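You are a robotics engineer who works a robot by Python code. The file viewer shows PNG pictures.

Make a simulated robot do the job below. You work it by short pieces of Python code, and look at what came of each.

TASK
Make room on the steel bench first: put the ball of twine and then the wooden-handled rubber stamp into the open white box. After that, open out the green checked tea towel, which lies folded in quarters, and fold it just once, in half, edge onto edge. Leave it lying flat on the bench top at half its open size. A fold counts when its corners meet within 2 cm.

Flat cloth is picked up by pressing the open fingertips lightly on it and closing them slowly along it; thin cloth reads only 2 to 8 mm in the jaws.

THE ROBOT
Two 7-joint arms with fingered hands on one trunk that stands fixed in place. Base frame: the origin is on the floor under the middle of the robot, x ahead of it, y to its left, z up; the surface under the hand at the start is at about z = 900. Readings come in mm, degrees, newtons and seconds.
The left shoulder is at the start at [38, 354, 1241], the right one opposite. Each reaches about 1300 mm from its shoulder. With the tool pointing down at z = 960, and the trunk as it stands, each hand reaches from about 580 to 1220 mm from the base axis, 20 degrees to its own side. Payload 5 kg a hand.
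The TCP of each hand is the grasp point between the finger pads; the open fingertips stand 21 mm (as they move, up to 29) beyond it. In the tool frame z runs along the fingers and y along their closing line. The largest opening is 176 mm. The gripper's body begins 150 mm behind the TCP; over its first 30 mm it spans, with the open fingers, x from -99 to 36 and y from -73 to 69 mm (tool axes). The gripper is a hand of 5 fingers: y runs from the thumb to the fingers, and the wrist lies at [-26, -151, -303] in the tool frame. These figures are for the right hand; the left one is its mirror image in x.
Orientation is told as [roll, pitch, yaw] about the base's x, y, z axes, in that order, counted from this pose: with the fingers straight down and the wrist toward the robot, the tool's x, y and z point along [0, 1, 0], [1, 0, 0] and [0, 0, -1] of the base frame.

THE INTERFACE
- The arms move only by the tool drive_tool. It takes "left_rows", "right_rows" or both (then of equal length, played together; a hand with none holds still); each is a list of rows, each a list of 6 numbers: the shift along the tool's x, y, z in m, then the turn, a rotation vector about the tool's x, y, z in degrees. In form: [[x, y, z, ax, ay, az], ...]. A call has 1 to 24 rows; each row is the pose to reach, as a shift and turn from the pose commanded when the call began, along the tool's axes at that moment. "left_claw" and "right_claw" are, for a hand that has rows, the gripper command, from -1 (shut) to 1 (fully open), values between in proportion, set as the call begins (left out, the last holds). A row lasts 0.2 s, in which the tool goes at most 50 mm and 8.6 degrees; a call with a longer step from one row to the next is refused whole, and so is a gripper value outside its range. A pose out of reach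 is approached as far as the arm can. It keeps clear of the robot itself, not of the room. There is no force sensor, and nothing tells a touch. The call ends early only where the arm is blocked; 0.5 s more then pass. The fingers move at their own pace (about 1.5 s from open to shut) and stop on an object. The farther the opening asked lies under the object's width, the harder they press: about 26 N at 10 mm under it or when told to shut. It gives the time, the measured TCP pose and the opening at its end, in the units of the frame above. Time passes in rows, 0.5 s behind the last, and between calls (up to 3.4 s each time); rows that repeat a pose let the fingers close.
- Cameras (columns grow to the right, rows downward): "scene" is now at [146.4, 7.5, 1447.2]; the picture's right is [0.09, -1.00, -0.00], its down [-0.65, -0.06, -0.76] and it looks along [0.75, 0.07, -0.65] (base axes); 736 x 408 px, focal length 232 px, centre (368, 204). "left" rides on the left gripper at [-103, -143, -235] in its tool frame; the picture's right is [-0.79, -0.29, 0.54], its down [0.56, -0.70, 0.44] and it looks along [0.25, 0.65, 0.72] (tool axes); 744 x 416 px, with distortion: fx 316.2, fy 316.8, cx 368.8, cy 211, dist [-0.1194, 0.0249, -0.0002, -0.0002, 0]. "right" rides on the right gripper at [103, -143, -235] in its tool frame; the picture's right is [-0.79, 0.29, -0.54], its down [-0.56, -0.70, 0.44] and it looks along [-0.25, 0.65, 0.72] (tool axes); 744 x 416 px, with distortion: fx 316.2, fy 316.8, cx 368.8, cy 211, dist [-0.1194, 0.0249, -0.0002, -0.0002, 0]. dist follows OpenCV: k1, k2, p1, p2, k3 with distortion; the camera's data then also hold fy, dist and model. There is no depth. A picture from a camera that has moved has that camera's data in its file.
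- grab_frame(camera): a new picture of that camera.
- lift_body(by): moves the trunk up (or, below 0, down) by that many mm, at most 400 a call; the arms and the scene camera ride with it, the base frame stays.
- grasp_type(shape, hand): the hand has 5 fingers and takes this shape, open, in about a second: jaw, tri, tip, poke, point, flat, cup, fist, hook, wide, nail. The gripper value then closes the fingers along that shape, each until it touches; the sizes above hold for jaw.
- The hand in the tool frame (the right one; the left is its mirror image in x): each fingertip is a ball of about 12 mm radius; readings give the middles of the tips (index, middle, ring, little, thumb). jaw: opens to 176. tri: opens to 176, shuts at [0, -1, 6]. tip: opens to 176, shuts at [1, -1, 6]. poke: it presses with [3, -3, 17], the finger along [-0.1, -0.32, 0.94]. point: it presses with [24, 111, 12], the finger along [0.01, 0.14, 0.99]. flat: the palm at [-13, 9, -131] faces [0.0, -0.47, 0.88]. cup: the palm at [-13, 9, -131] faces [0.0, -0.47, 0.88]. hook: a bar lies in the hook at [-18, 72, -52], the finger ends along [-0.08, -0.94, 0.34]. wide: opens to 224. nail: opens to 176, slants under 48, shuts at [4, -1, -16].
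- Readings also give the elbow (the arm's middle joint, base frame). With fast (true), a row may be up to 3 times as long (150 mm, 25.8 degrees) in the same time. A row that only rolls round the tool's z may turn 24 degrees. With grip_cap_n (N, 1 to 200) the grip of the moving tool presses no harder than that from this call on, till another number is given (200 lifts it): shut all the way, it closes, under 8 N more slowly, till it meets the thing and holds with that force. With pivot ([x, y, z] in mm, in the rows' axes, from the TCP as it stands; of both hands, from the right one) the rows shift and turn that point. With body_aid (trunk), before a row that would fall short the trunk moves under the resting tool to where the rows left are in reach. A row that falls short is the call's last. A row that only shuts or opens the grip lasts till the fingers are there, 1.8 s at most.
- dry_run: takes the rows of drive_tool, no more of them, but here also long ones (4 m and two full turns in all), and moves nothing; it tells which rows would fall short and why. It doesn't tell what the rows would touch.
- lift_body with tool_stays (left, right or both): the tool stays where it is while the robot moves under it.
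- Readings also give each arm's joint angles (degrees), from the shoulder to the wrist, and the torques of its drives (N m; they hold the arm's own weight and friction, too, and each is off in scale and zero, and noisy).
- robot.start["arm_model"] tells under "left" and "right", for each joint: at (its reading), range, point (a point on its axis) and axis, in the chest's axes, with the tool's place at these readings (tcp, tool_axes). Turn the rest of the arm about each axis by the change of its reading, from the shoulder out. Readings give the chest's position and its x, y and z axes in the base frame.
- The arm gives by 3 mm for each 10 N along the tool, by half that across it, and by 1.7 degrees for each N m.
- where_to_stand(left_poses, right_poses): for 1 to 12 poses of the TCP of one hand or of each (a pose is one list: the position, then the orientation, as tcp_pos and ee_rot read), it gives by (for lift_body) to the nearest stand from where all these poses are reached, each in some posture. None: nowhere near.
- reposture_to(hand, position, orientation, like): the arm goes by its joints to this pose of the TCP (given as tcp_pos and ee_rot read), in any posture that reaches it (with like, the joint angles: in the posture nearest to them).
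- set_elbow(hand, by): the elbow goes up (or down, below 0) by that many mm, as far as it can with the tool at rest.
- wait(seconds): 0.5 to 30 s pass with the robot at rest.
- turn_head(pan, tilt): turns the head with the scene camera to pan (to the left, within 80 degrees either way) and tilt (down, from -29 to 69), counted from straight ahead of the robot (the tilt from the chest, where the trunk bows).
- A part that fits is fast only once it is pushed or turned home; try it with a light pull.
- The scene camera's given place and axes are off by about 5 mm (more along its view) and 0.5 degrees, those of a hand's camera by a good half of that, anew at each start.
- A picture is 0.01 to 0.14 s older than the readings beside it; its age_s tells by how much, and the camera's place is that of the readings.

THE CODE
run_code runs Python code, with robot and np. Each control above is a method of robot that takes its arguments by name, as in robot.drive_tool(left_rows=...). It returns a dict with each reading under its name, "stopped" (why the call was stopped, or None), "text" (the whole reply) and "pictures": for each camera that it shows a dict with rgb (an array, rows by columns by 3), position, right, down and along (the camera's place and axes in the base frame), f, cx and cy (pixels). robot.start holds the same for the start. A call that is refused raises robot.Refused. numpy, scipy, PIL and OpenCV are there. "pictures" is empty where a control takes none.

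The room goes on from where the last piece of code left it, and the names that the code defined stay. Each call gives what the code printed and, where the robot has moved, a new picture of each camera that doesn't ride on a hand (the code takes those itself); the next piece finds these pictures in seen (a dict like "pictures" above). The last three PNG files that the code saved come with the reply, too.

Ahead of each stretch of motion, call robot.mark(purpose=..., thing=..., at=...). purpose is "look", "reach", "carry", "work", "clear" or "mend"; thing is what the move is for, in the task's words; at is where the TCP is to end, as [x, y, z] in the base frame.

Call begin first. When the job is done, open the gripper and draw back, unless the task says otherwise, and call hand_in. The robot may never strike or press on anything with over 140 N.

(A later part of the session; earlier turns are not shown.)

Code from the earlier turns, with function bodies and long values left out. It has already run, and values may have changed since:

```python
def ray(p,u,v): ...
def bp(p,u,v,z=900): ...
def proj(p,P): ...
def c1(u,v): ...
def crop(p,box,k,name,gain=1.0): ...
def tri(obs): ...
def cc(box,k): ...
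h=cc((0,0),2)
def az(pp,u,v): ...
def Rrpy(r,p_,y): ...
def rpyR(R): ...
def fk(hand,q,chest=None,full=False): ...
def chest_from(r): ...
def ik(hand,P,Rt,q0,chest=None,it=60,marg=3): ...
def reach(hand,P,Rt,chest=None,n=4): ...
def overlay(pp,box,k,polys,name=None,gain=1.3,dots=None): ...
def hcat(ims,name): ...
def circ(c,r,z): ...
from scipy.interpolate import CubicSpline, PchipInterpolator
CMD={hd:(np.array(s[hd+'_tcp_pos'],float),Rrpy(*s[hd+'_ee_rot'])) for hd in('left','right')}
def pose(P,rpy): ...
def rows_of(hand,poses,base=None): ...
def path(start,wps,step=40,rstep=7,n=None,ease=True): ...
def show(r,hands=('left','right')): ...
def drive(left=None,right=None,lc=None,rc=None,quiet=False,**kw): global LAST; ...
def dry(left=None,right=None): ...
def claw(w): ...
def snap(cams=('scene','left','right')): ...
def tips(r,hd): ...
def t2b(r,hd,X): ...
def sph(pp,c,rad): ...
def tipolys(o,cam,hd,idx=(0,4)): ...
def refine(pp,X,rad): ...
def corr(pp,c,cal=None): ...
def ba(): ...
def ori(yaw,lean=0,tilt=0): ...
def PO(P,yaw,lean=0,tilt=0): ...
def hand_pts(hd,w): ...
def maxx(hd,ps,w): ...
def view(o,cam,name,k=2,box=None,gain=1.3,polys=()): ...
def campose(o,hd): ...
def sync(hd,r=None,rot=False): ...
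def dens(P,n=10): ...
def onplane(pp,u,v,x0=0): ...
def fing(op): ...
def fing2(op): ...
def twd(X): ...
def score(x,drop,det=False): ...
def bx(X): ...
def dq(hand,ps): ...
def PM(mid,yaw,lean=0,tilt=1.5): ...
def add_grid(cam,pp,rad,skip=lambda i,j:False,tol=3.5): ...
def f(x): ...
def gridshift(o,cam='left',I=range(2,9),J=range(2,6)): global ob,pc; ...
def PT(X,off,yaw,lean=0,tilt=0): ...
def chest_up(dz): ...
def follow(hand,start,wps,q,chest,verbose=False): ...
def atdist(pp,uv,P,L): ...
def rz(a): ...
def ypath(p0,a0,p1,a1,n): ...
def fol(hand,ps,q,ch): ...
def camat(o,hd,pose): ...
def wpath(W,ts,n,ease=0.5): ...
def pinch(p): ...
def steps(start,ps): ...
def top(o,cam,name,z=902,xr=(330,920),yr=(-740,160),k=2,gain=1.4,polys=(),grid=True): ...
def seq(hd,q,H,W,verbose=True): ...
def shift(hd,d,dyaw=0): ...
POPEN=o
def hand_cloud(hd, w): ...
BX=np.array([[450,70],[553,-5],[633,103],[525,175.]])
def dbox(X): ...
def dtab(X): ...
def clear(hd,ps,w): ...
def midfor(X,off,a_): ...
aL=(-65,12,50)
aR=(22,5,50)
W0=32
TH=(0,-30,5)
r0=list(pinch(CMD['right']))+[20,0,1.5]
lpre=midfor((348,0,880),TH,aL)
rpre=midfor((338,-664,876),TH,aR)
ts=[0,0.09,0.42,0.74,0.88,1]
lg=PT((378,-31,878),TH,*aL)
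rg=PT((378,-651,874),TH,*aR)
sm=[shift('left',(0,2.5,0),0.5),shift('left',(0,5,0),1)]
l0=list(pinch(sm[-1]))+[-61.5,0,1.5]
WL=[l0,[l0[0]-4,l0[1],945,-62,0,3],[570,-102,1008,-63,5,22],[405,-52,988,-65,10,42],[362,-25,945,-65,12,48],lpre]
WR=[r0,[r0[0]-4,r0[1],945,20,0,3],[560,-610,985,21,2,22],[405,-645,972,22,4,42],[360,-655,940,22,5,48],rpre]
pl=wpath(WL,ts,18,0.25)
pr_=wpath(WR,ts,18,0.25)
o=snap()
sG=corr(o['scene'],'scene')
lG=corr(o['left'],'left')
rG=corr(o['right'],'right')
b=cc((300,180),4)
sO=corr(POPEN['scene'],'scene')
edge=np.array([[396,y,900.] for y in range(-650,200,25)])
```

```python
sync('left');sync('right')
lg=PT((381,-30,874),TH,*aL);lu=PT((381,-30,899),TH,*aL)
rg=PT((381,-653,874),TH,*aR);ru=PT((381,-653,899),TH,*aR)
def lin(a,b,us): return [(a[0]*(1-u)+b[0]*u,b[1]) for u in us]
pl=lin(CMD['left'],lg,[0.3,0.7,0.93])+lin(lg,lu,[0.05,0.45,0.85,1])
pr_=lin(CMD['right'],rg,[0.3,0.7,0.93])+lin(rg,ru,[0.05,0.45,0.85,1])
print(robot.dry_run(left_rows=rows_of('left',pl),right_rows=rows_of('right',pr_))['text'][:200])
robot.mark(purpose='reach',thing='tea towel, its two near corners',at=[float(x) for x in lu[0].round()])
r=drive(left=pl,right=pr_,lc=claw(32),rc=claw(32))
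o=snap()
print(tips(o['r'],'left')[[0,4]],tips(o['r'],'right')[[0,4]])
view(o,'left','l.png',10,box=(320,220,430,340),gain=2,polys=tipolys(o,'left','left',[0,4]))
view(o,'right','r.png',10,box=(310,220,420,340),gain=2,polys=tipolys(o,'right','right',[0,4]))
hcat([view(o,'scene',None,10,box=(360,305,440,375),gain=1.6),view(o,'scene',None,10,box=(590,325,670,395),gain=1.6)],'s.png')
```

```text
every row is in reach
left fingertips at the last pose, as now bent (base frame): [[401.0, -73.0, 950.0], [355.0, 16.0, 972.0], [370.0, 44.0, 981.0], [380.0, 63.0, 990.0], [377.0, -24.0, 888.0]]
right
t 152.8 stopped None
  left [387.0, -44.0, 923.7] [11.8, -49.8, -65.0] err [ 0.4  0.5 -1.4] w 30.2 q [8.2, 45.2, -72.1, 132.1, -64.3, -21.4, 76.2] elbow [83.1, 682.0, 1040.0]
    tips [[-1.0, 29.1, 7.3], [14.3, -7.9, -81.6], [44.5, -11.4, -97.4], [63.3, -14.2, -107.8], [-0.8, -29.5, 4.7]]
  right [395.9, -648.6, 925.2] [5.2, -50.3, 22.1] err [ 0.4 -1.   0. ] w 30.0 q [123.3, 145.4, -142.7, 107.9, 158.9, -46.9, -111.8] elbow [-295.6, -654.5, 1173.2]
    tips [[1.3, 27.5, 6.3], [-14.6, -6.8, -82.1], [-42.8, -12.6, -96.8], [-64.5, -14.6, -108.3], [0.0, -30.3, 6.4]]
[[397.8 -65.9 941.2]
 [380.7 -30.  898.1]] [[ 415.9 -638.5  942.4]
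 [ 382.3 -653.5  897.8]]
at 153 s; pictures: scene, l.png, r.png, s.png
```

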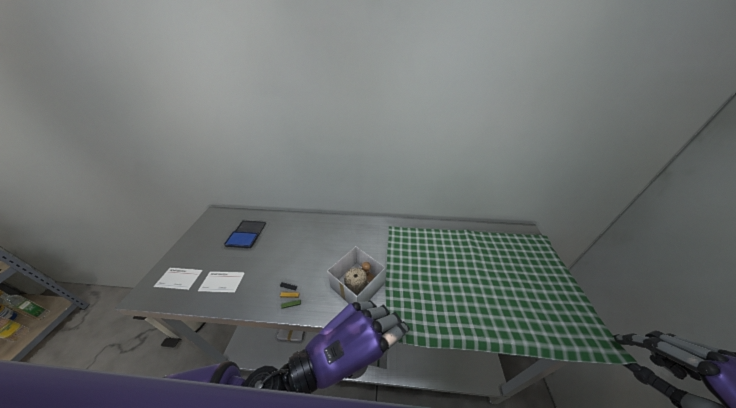

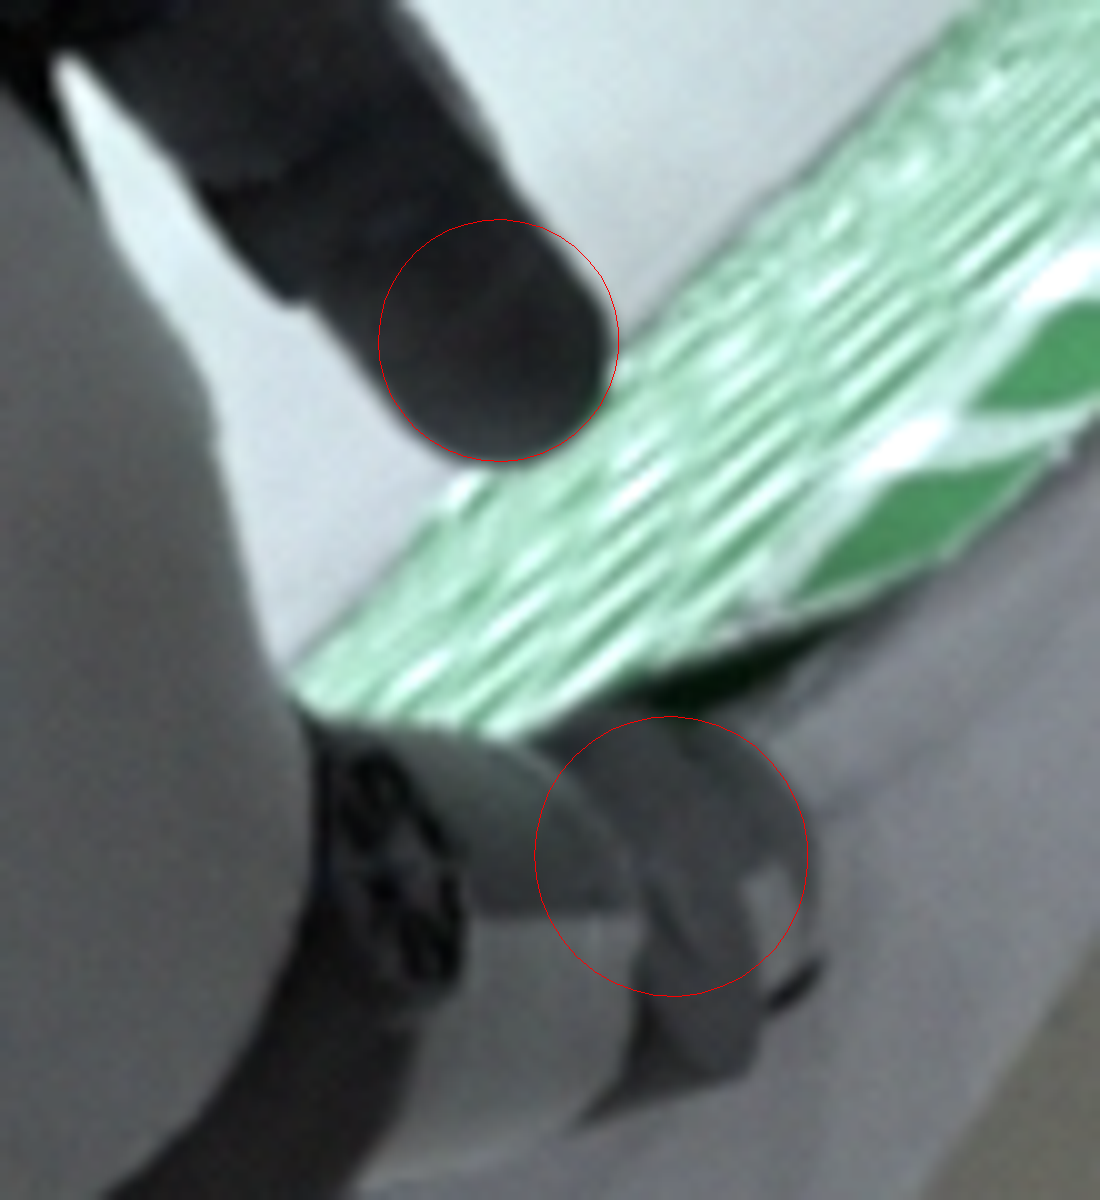

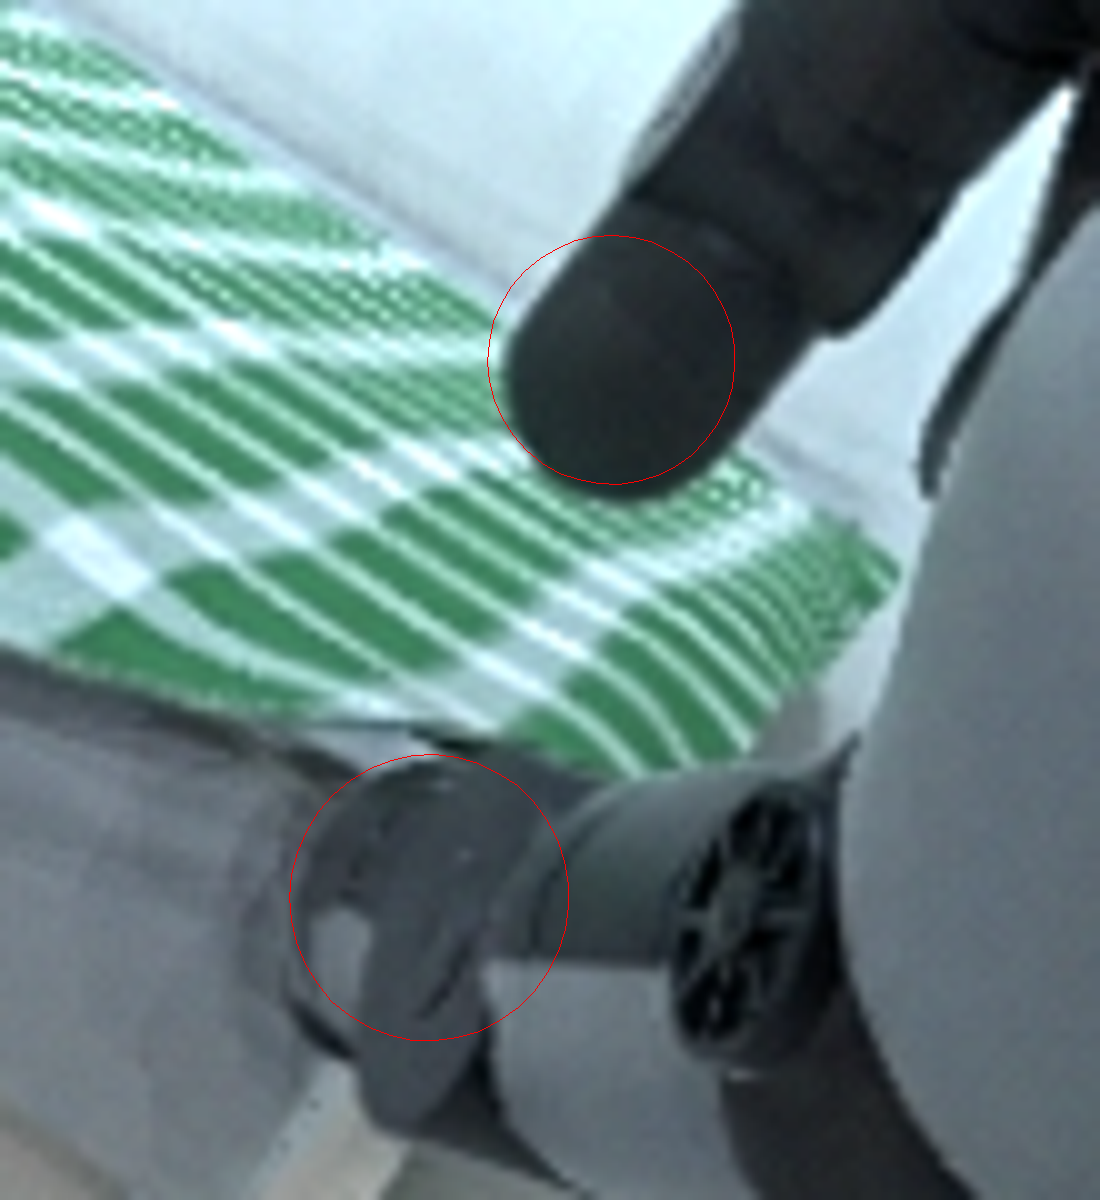

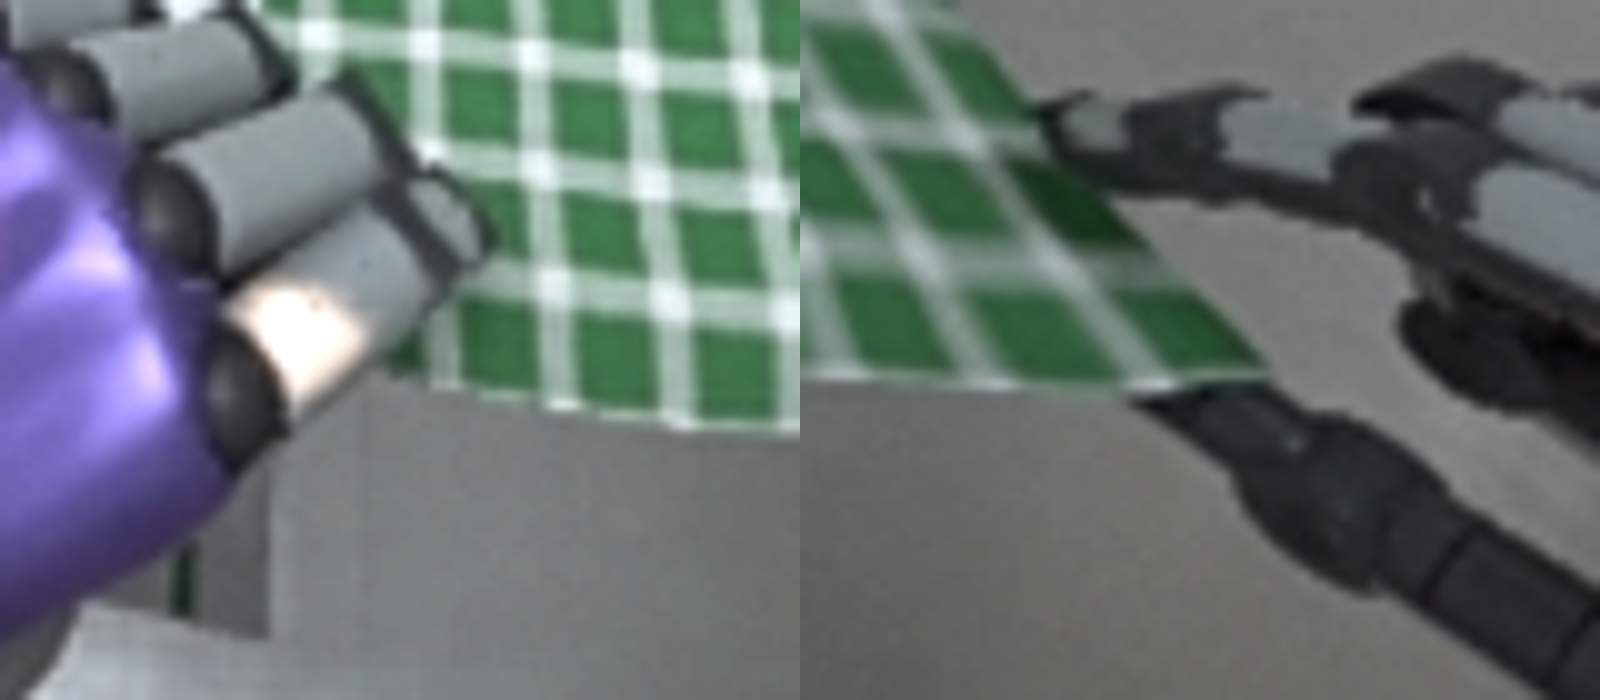

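```python
r=drive(left=[shift('left',(1.5,1,3)),shift('left',(4,2,5))]+[shift('left',(4,2,5))]*2,right=[shift('right',(0,0,3))]*4,lc=-1,rc=-1,grip_cap_n=12)
o=snap();show(o['r'],('left','right'))
print(tips(o['r'],'left')[[0,4]],tips(o['r'],'right')[[0,4]])
view(o,'left','l.png',10,box=(320,220,430,340),gain=2)
view(o,'right','r.png',10,box=(310,220,420,340),gain=2)
hcat([view(o,'scene',None,10,box=(360,305,440,375),gain=1.6),view(o,'scene',None,10,box=(590,325,670,395),gain=1.6)],'s.png')
```

```text
t 154.1 stopped None
  left [386.5, -42.5, 926.8] [11.1, -49.7, -64.5] err [-4.1  0.  -3.3] w 0.0 q [9.8, 45.7, -73.4, 132.7, -62.7, -22.3, 75.9] elbow [91.8, 689.3, 1044.3]
    tips [[-2.9, 6.2, 7.9], [14.3, -7.9, -81.6], [44.5, -11.4, -97.4], [63.3, -14.2, -107.8], [-3.7, -19.3, 7.4]]
  right [396.0, -648.7, 927.5] [5.2, -50.3, 22.0] err [ 0.5 -1.1 -0.7] w 7.8 q [123.0, 145.4, -142.5, 108.2, 158.9, -46.8, -111.5] elbow [-297.5, -656.1, 1177.2]
    tips [[3.1, 9.1, 7.8], [-14.6, -7.2, -82.0], [-42.8, -12.6, -96.8], [-64.5, -14.6, -108.3], [0.6, -27.2, 5.6]]
t 154.1 stopped None
  left [386.5, -42.5, 926.8] [11.1, -49.7, -64.5] err [-4.1  0.  -3.3] w 0.0 q [9.8, 45.7, -73.4, 132.7, -62.7, -22.3, 75.9] elbow [91.8, 689.3, 1044.3]
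    tips [[-2.9, 6.2, 7.9], [14.3, -7.9, -81.6], [44.5, -11.4, -97.4], [63.3, -14.2, -107.8], [-3.7, -19.3, 7.4]]
  right [396.0, -648.7, 927.5] [5.2, -50.3, 22.0] err [ 0.5 -1.1 -0.7] w 7.8 q [123.0, 145.4, -142.5, 108.2, 158.9, -46.8, -111.5] elbow [-297.5, -656.1, 1177.2]
    tips [[3.1, 9.1, 7.8], [-14.6, -7.2, -82.0], [-42.8, -12.6, -96.8], [-64.5, -14.6, -108.3], [0.6, -27.2, 5.6]]
[[389.8 -52.4 926.2]
 [381.8 -37.7 906.9]] [[ 405.3 -640.8  929.7]
 [ 383.4 -652.6  903. ]]
at 155 s; pictures: scene, l.png, r.png, s.png
```

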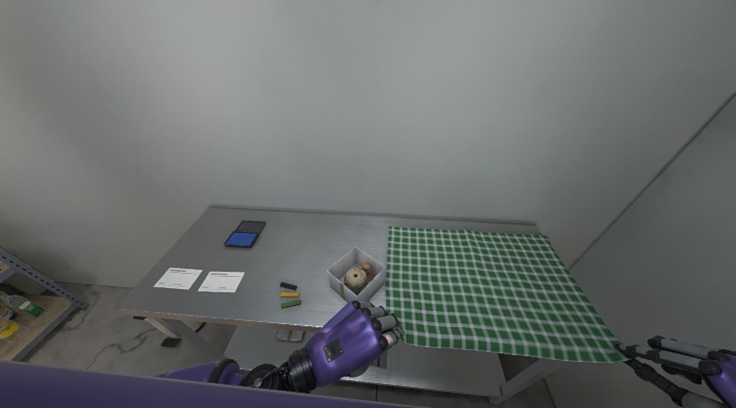

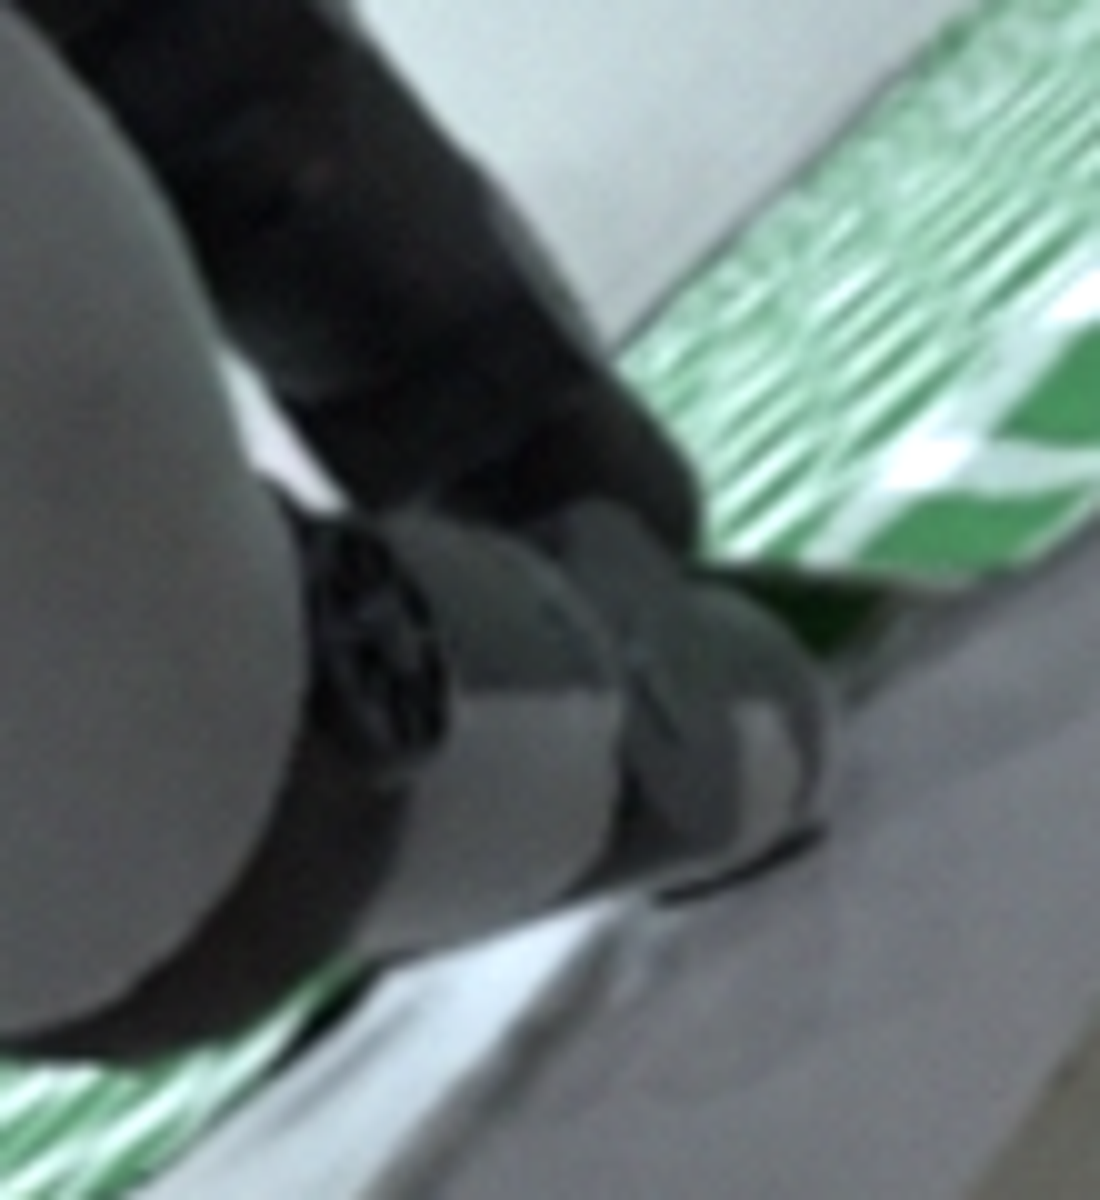

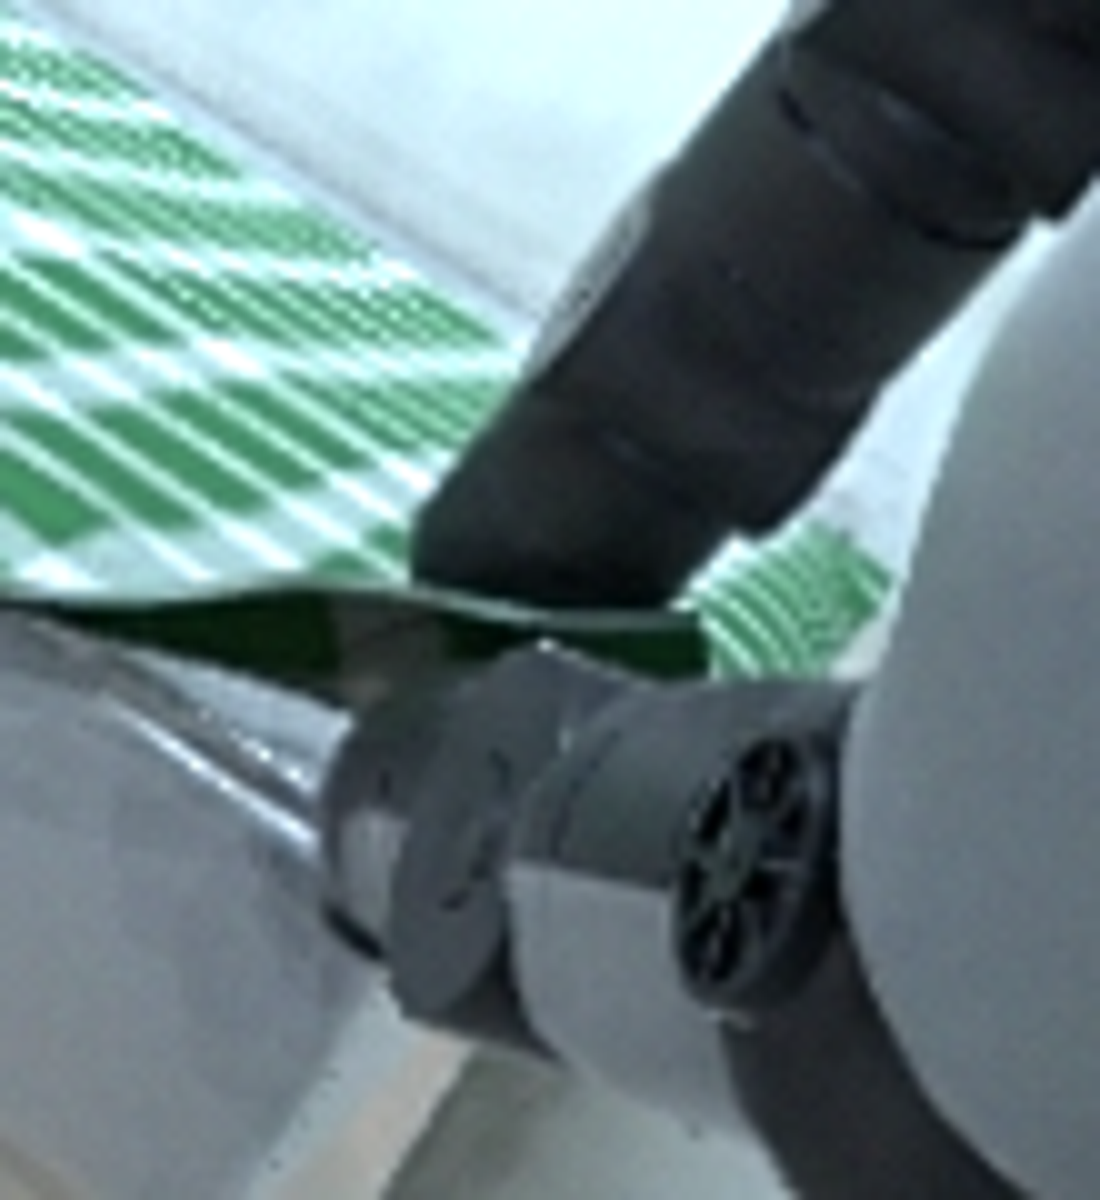

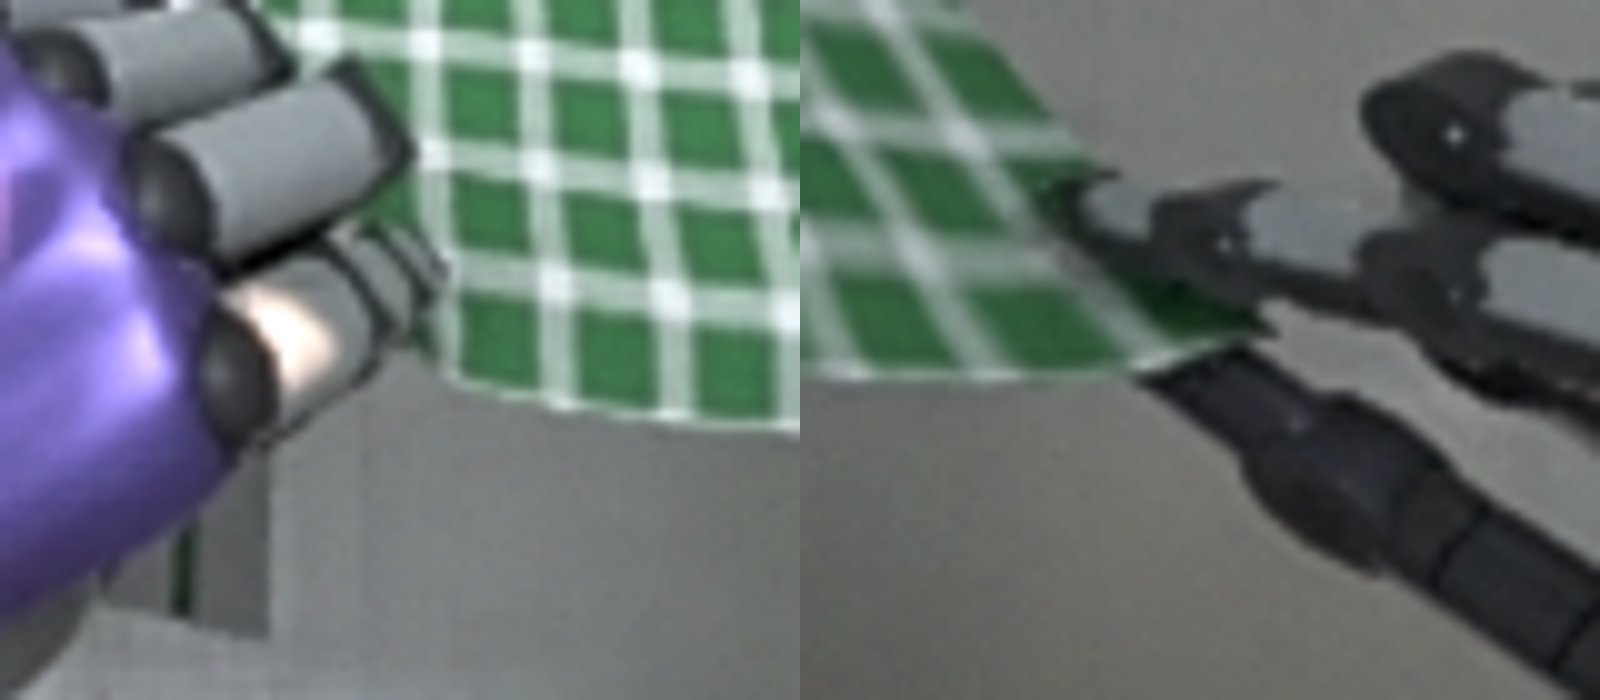

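```python
robot.mark(purpose='work',thing='tea towel, fold it in half',at=[810,-45,930])
r=drive(left=[shift('left',(-1.5,0,4)),shift('left',(-2,0,9))],right=[shift('right',(0,0,5)),shift('right',(0,0,11))])
o=snap();show(o['r'],('left','right'))
print(tips(o['r'],'left')[[0,4]],tips(o['r'],'right')[[0,4]])
view(o,'left','l.png',10,box=(320,220,430,340),gain=2.5)
view(o,'right','r.png',10,box=(310,220,420,340),gain=2.5)
hcat([view(o,'scene',None,10,box=(360,305,440,375),gain=1.6),view(o,'scene',None,10,box=(590,325,670,395),gain=1.6)],'s.png')
```

```text
t 156.3 stopped None
  left [388.3, -43.5, 936.8] [11.9, -49.8, -65.0] err [-0.3 -1.  -2.3] w 0.0 q [10.4, 46.0, -73.8, 133.7, -61.5, -23.0, 74.5] elbow [96.9, 687.6, 1044.6]
    tips [[-2.9, 6.2, 7.9], [15.0, -3.5, -102.4], [44.4, -7.6, -115.3], [65.5, -8.8, -125.0], [-4.1, -16.6, 7.9]]
  right [395.6, -647.7, 938.4] [5.0, -50.1, 22.1] err [ 0.1 -0.1 -0.8] w 1.1 q [122.1, 145.3, -141.3, 109.5, 158.8, -46.2, -110.5] elbow [-299.7, -657.1, 1180.0]
    tips [[3.7, 5.2, 7.0], [-13.9, -4.8, -100.9], [-44.1, -7.6, -112.8], [-64.2, -10.5, -121.6], [0.4, -20.9, 4.9]]
t 156.3 stopped None
  left [388.3, -43.5, 936.8] [11.9, -49.8, -65.0] err [-0.3 -1.  -2.3] w 0.0 q [10.4, 46.0, -73.8, 133.7, -61.5, -23.0, 74.5] elbow [96.9, 687.6, 1044.6]
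    tips [[-2.9, 6.2, 7.9], [15.0, -3.5, -102.4], [44.4, -7.6, -115.3], [65.5, -8.8, -125.0], [-4.1, -16.6, 7.9]]
  right [395.6, -647.7, 938.4] [5.0, -50.1, 22.1] err [ 0.1 -0.1 -0.8] w 1.1 q [122.1, 145.3, -141.3, 109.5, 158.8, -46.2, -110.5] elbow [-299.7, -657.1, 1180.0]
    tips [[3.7, 5.2, 7.0], [-13.9, -4.8, -100.9], [-44.1, -7.6, -112.8], [-64.2, -10.5, -121.6], [0.4, -20.9, 4.9]]
[[391.6 -53.4 936.2]
 [384.4 -40.7 918.6]] [[ 401.8 -640.5  938.1]
 [ 386.3 -650.6  919.3]]
at 156 s; pictures: scene, l.png, r.png, s.png
```

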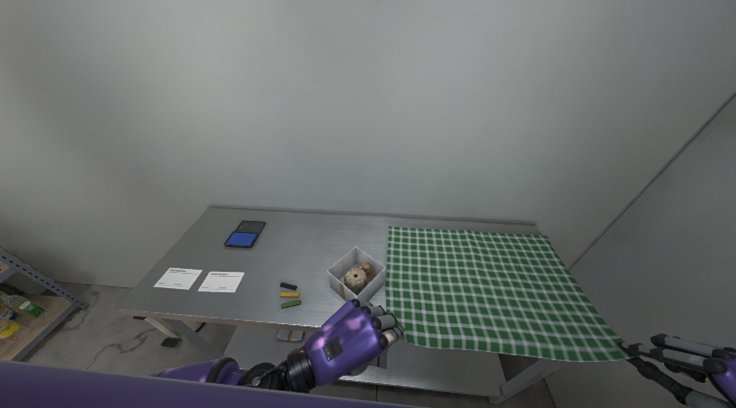

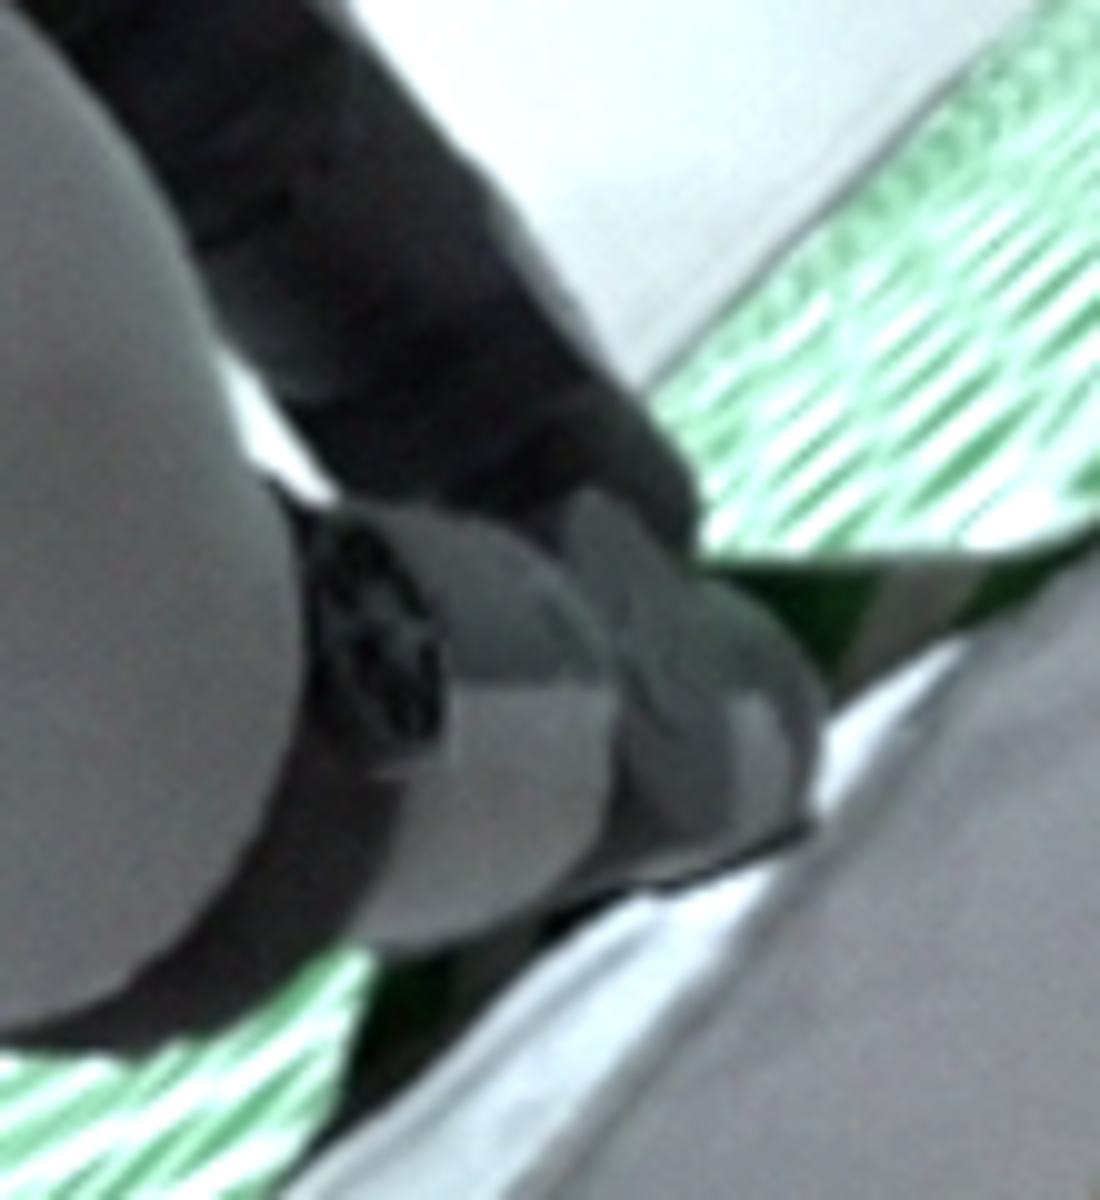

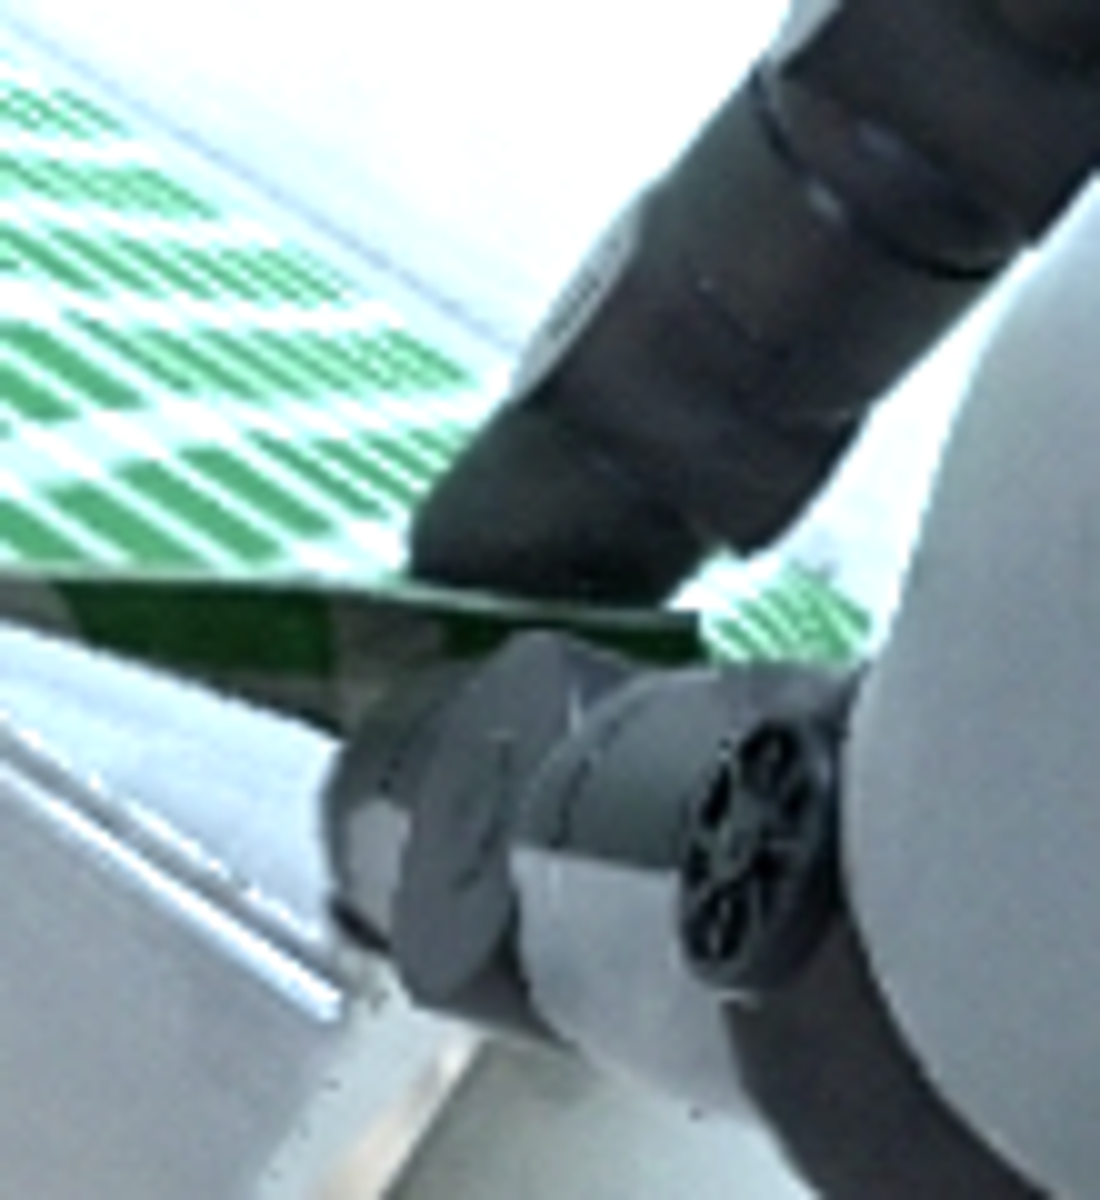

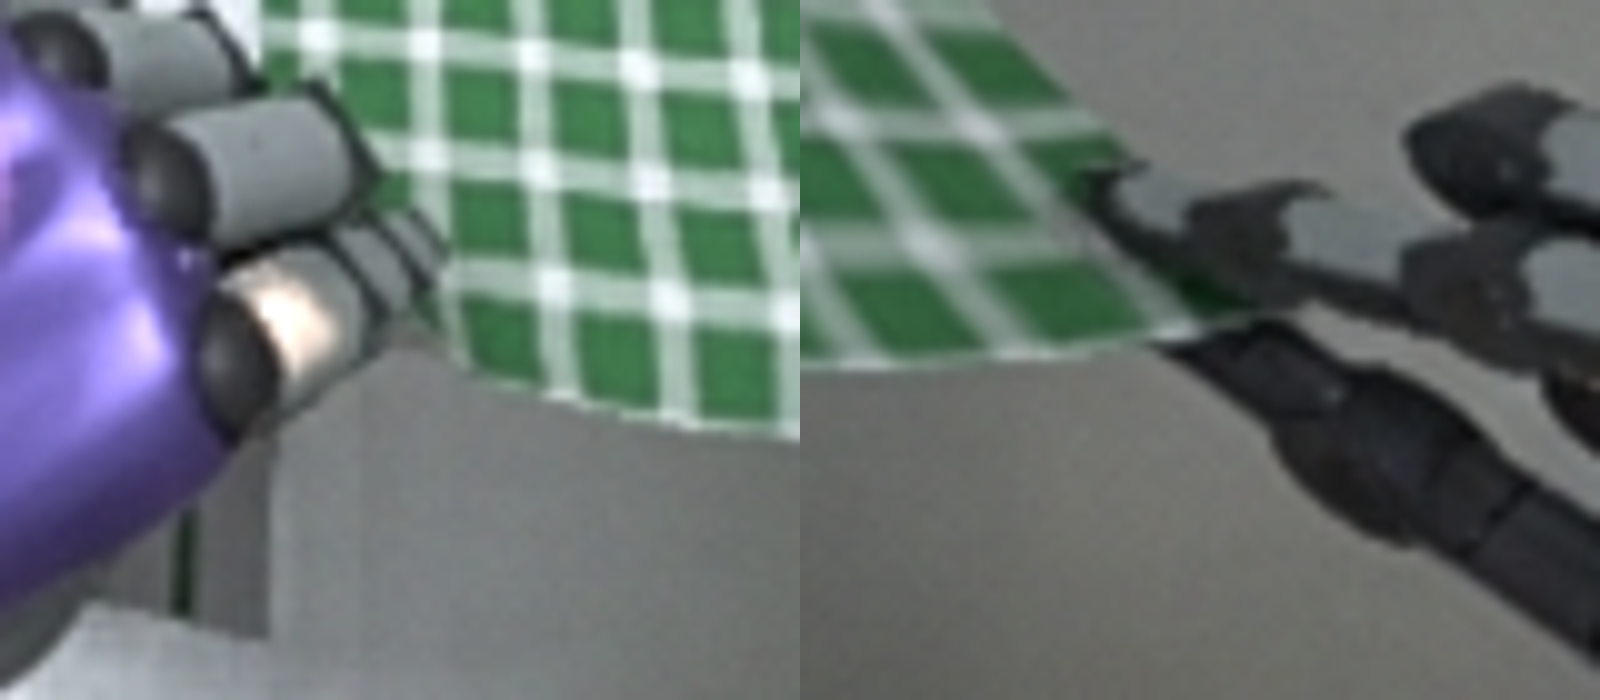

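```python
sync('left');sync('right')
OFF={'left':np.array([-3.5,-5.2,7.9]),'right':np.array([2.0,-7.8,6.0])}
def cpt(hd,p): return p[0]+p[1]@OFF[hd]
def wpath2(hd,W,ts,n,ease=0.3):
    f=PchipInterpolator(np.array(ts,float),np.array(W,float))
    t=np.linspace(0,1,n+1)[1:];t=(1-ease)*t+ease*(3*t*t-2*t**3)
    return [PT(w[:3],OFF[hd],*w[3:]) for w in f(t*ts[-1])]
l0=list(cpt('left',CMD['left']))+list(aL);r0=list(cpt('right',CMD['right']))+list(aR);print(np.round(l0,1),np.round(r0,1))
yl,yr=l0[1],r0[1]
WL=[l0,[440,yl,990,-52,4,32],[520,yl,1062,-36,-8,16],[605,yl,1110,-22,-14,6],[678,yl,1078,-12,-15,2],[733,yl,1022,-6,-15,0]]
WR=[r0,[446,yr,991,19,8,35],[526,yr,1063,15,12,20],[610,yr,1106,10,15,8],[677,yr,1075,6,15,3],[730,yr,1020,3,15,0]]
ts=[0,0.95,2.0,3.0,3.85,4.65]
pl=wpath2('left',WL,ts,20,0.25);pr_=wpath2('right',WR,ts,20,0.25)
print(steps(CMD['left'],pl),steps(CMD['right'],pr_))
print([c[:2] for c in clear('left',pl,0)])
eL=wpath2('left',[WL[-1],[800,yl,930,0,-15,-4]],[0,1],6);eR=wpath2('right',[WR[-1],[796,yr,930,0,15,-4]],[0,1],6)
print(clear('left',eL,0)[-1],clear('right',eR,0)[-1],maxx('left',eL,0),maxx('right',eR,0))
print(robot.dry_run(left_rows=rows_of('left',pl+eL[1::2]),right_rows=rows_of('right',pr_+eR[1::2]))['text'][:700])
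```

```text
[388.  -47.1 927.4 -65.   12.   50. ] [ 394.1 -645.6  928.7   22.     5.    50. ]
(np.float64(27.5), np.float64(5.6)) (np.float64(27.2), np.float64(3.8))
[(51, 17), (53, 14), (60, 14), (73, 14), (72, 6), (69, 5), (64, 5), (65, 5), (69, 5), (79, 5), (94, 5), (108, 5), (116, 5), (120, 5), (124, 5), (128, 5), (133, 5), (137, 6), (138, 6), (139, 7)]
(135, 9, 15, 0, 11) (628, 21, 13, 0, 13) 885.9879857066427 884.4807124920779
every row is in reach
left fingertips at the last pose, as now bent (base frame): [[812.0, -47.0, 930.0], [808.0, -1.0, 1033.0], [806.0, 30.0, 1037.0], [804.0, 53.0, 1040.0], [788.0, -48.0, 931.0]]
right fingertips at the last pose, as now bent (base frame): [[809.0, -643.0, 931.0], [806.0, -688.0, 1031.0], [803.0, -720.0, 1035.0], [800.0, -742.0, 1038.0], [783.0, -647.0, 934.0]]
at 156 s; pictures: scene
```

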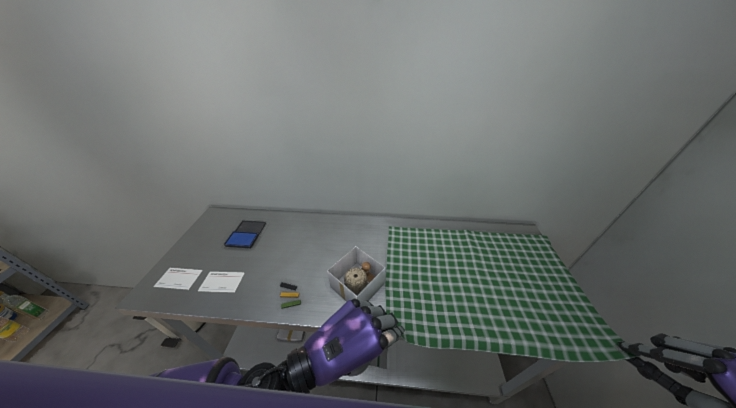

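```python
print([cpt('left',p).round().tolist() for p in pl[13:]])
robot.mark(purpose='work',thing='tea towel, fold it in half',at=[800,-47,936])
r=drive(left=pl[:18],right=pr_[:18])
o=snap()
print(tips(o['r'],'left')[[0,4]].mean(0),tips(o['r'],'right')[[0,4]].mean(0))
view(o,'scene','s.png',5,box=(340,150,700,340),gain=1.4)
view(o,'left','l.png',2,gain=1.4)
view(o,'right','r.png',2,gain=1.4)
```

```text
[[636.0, -47.0, 1102.0], [657.0, -47.0, 1091.0], [677.0, -47.0, 1079.0], [693.0, -47.0, 1067.0], [708.0, -47.0, 1052.0], [722.0, -47.0, 1037.0], [733.0, -47.0, 1022.0]]
t 160.5 stopped None
  left [714.9, -41.8, 1060.7] [-15.3, -0.6, -8.6] err [0.7 0.7 1.6] w 0.0 q [59.1, 20.1, -61.3, 111.2, 35.4, -86.4, 68.7] elbow [438.9, 495.1, 1177.3]
    tips [[-2.9, 6.2, 7.9], [15.0, -3.5, -102.4], [44.4, -7.6, -115.3], [65.3, -9.6, -123.7], [-3.3, -16.2, 6.9]]
  right [713.7, -649.3, 1058.3] [15.1, -1.5, 4.5] err [-0.1 -0.8  3. ] w 0.0 q [77.9, 85.9, -83.9, 101.0, 95.3, -42.5, 11.7] elbow [92.8, -852.3, 1398.6]
    tips [[3.7, 5.2, 7.0], [-15.1, -4.1, -103.7], [-43.9, -8.2, -114.4], [-65.0, -9.5, -124.4], [0.4, -20.9, 4.9]]
[ 709.3  -45.9 1054.3] [ 705.7 -646.4 1052.9]
at 162 s; pictures: scene, s.png, l.png, r.png
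```

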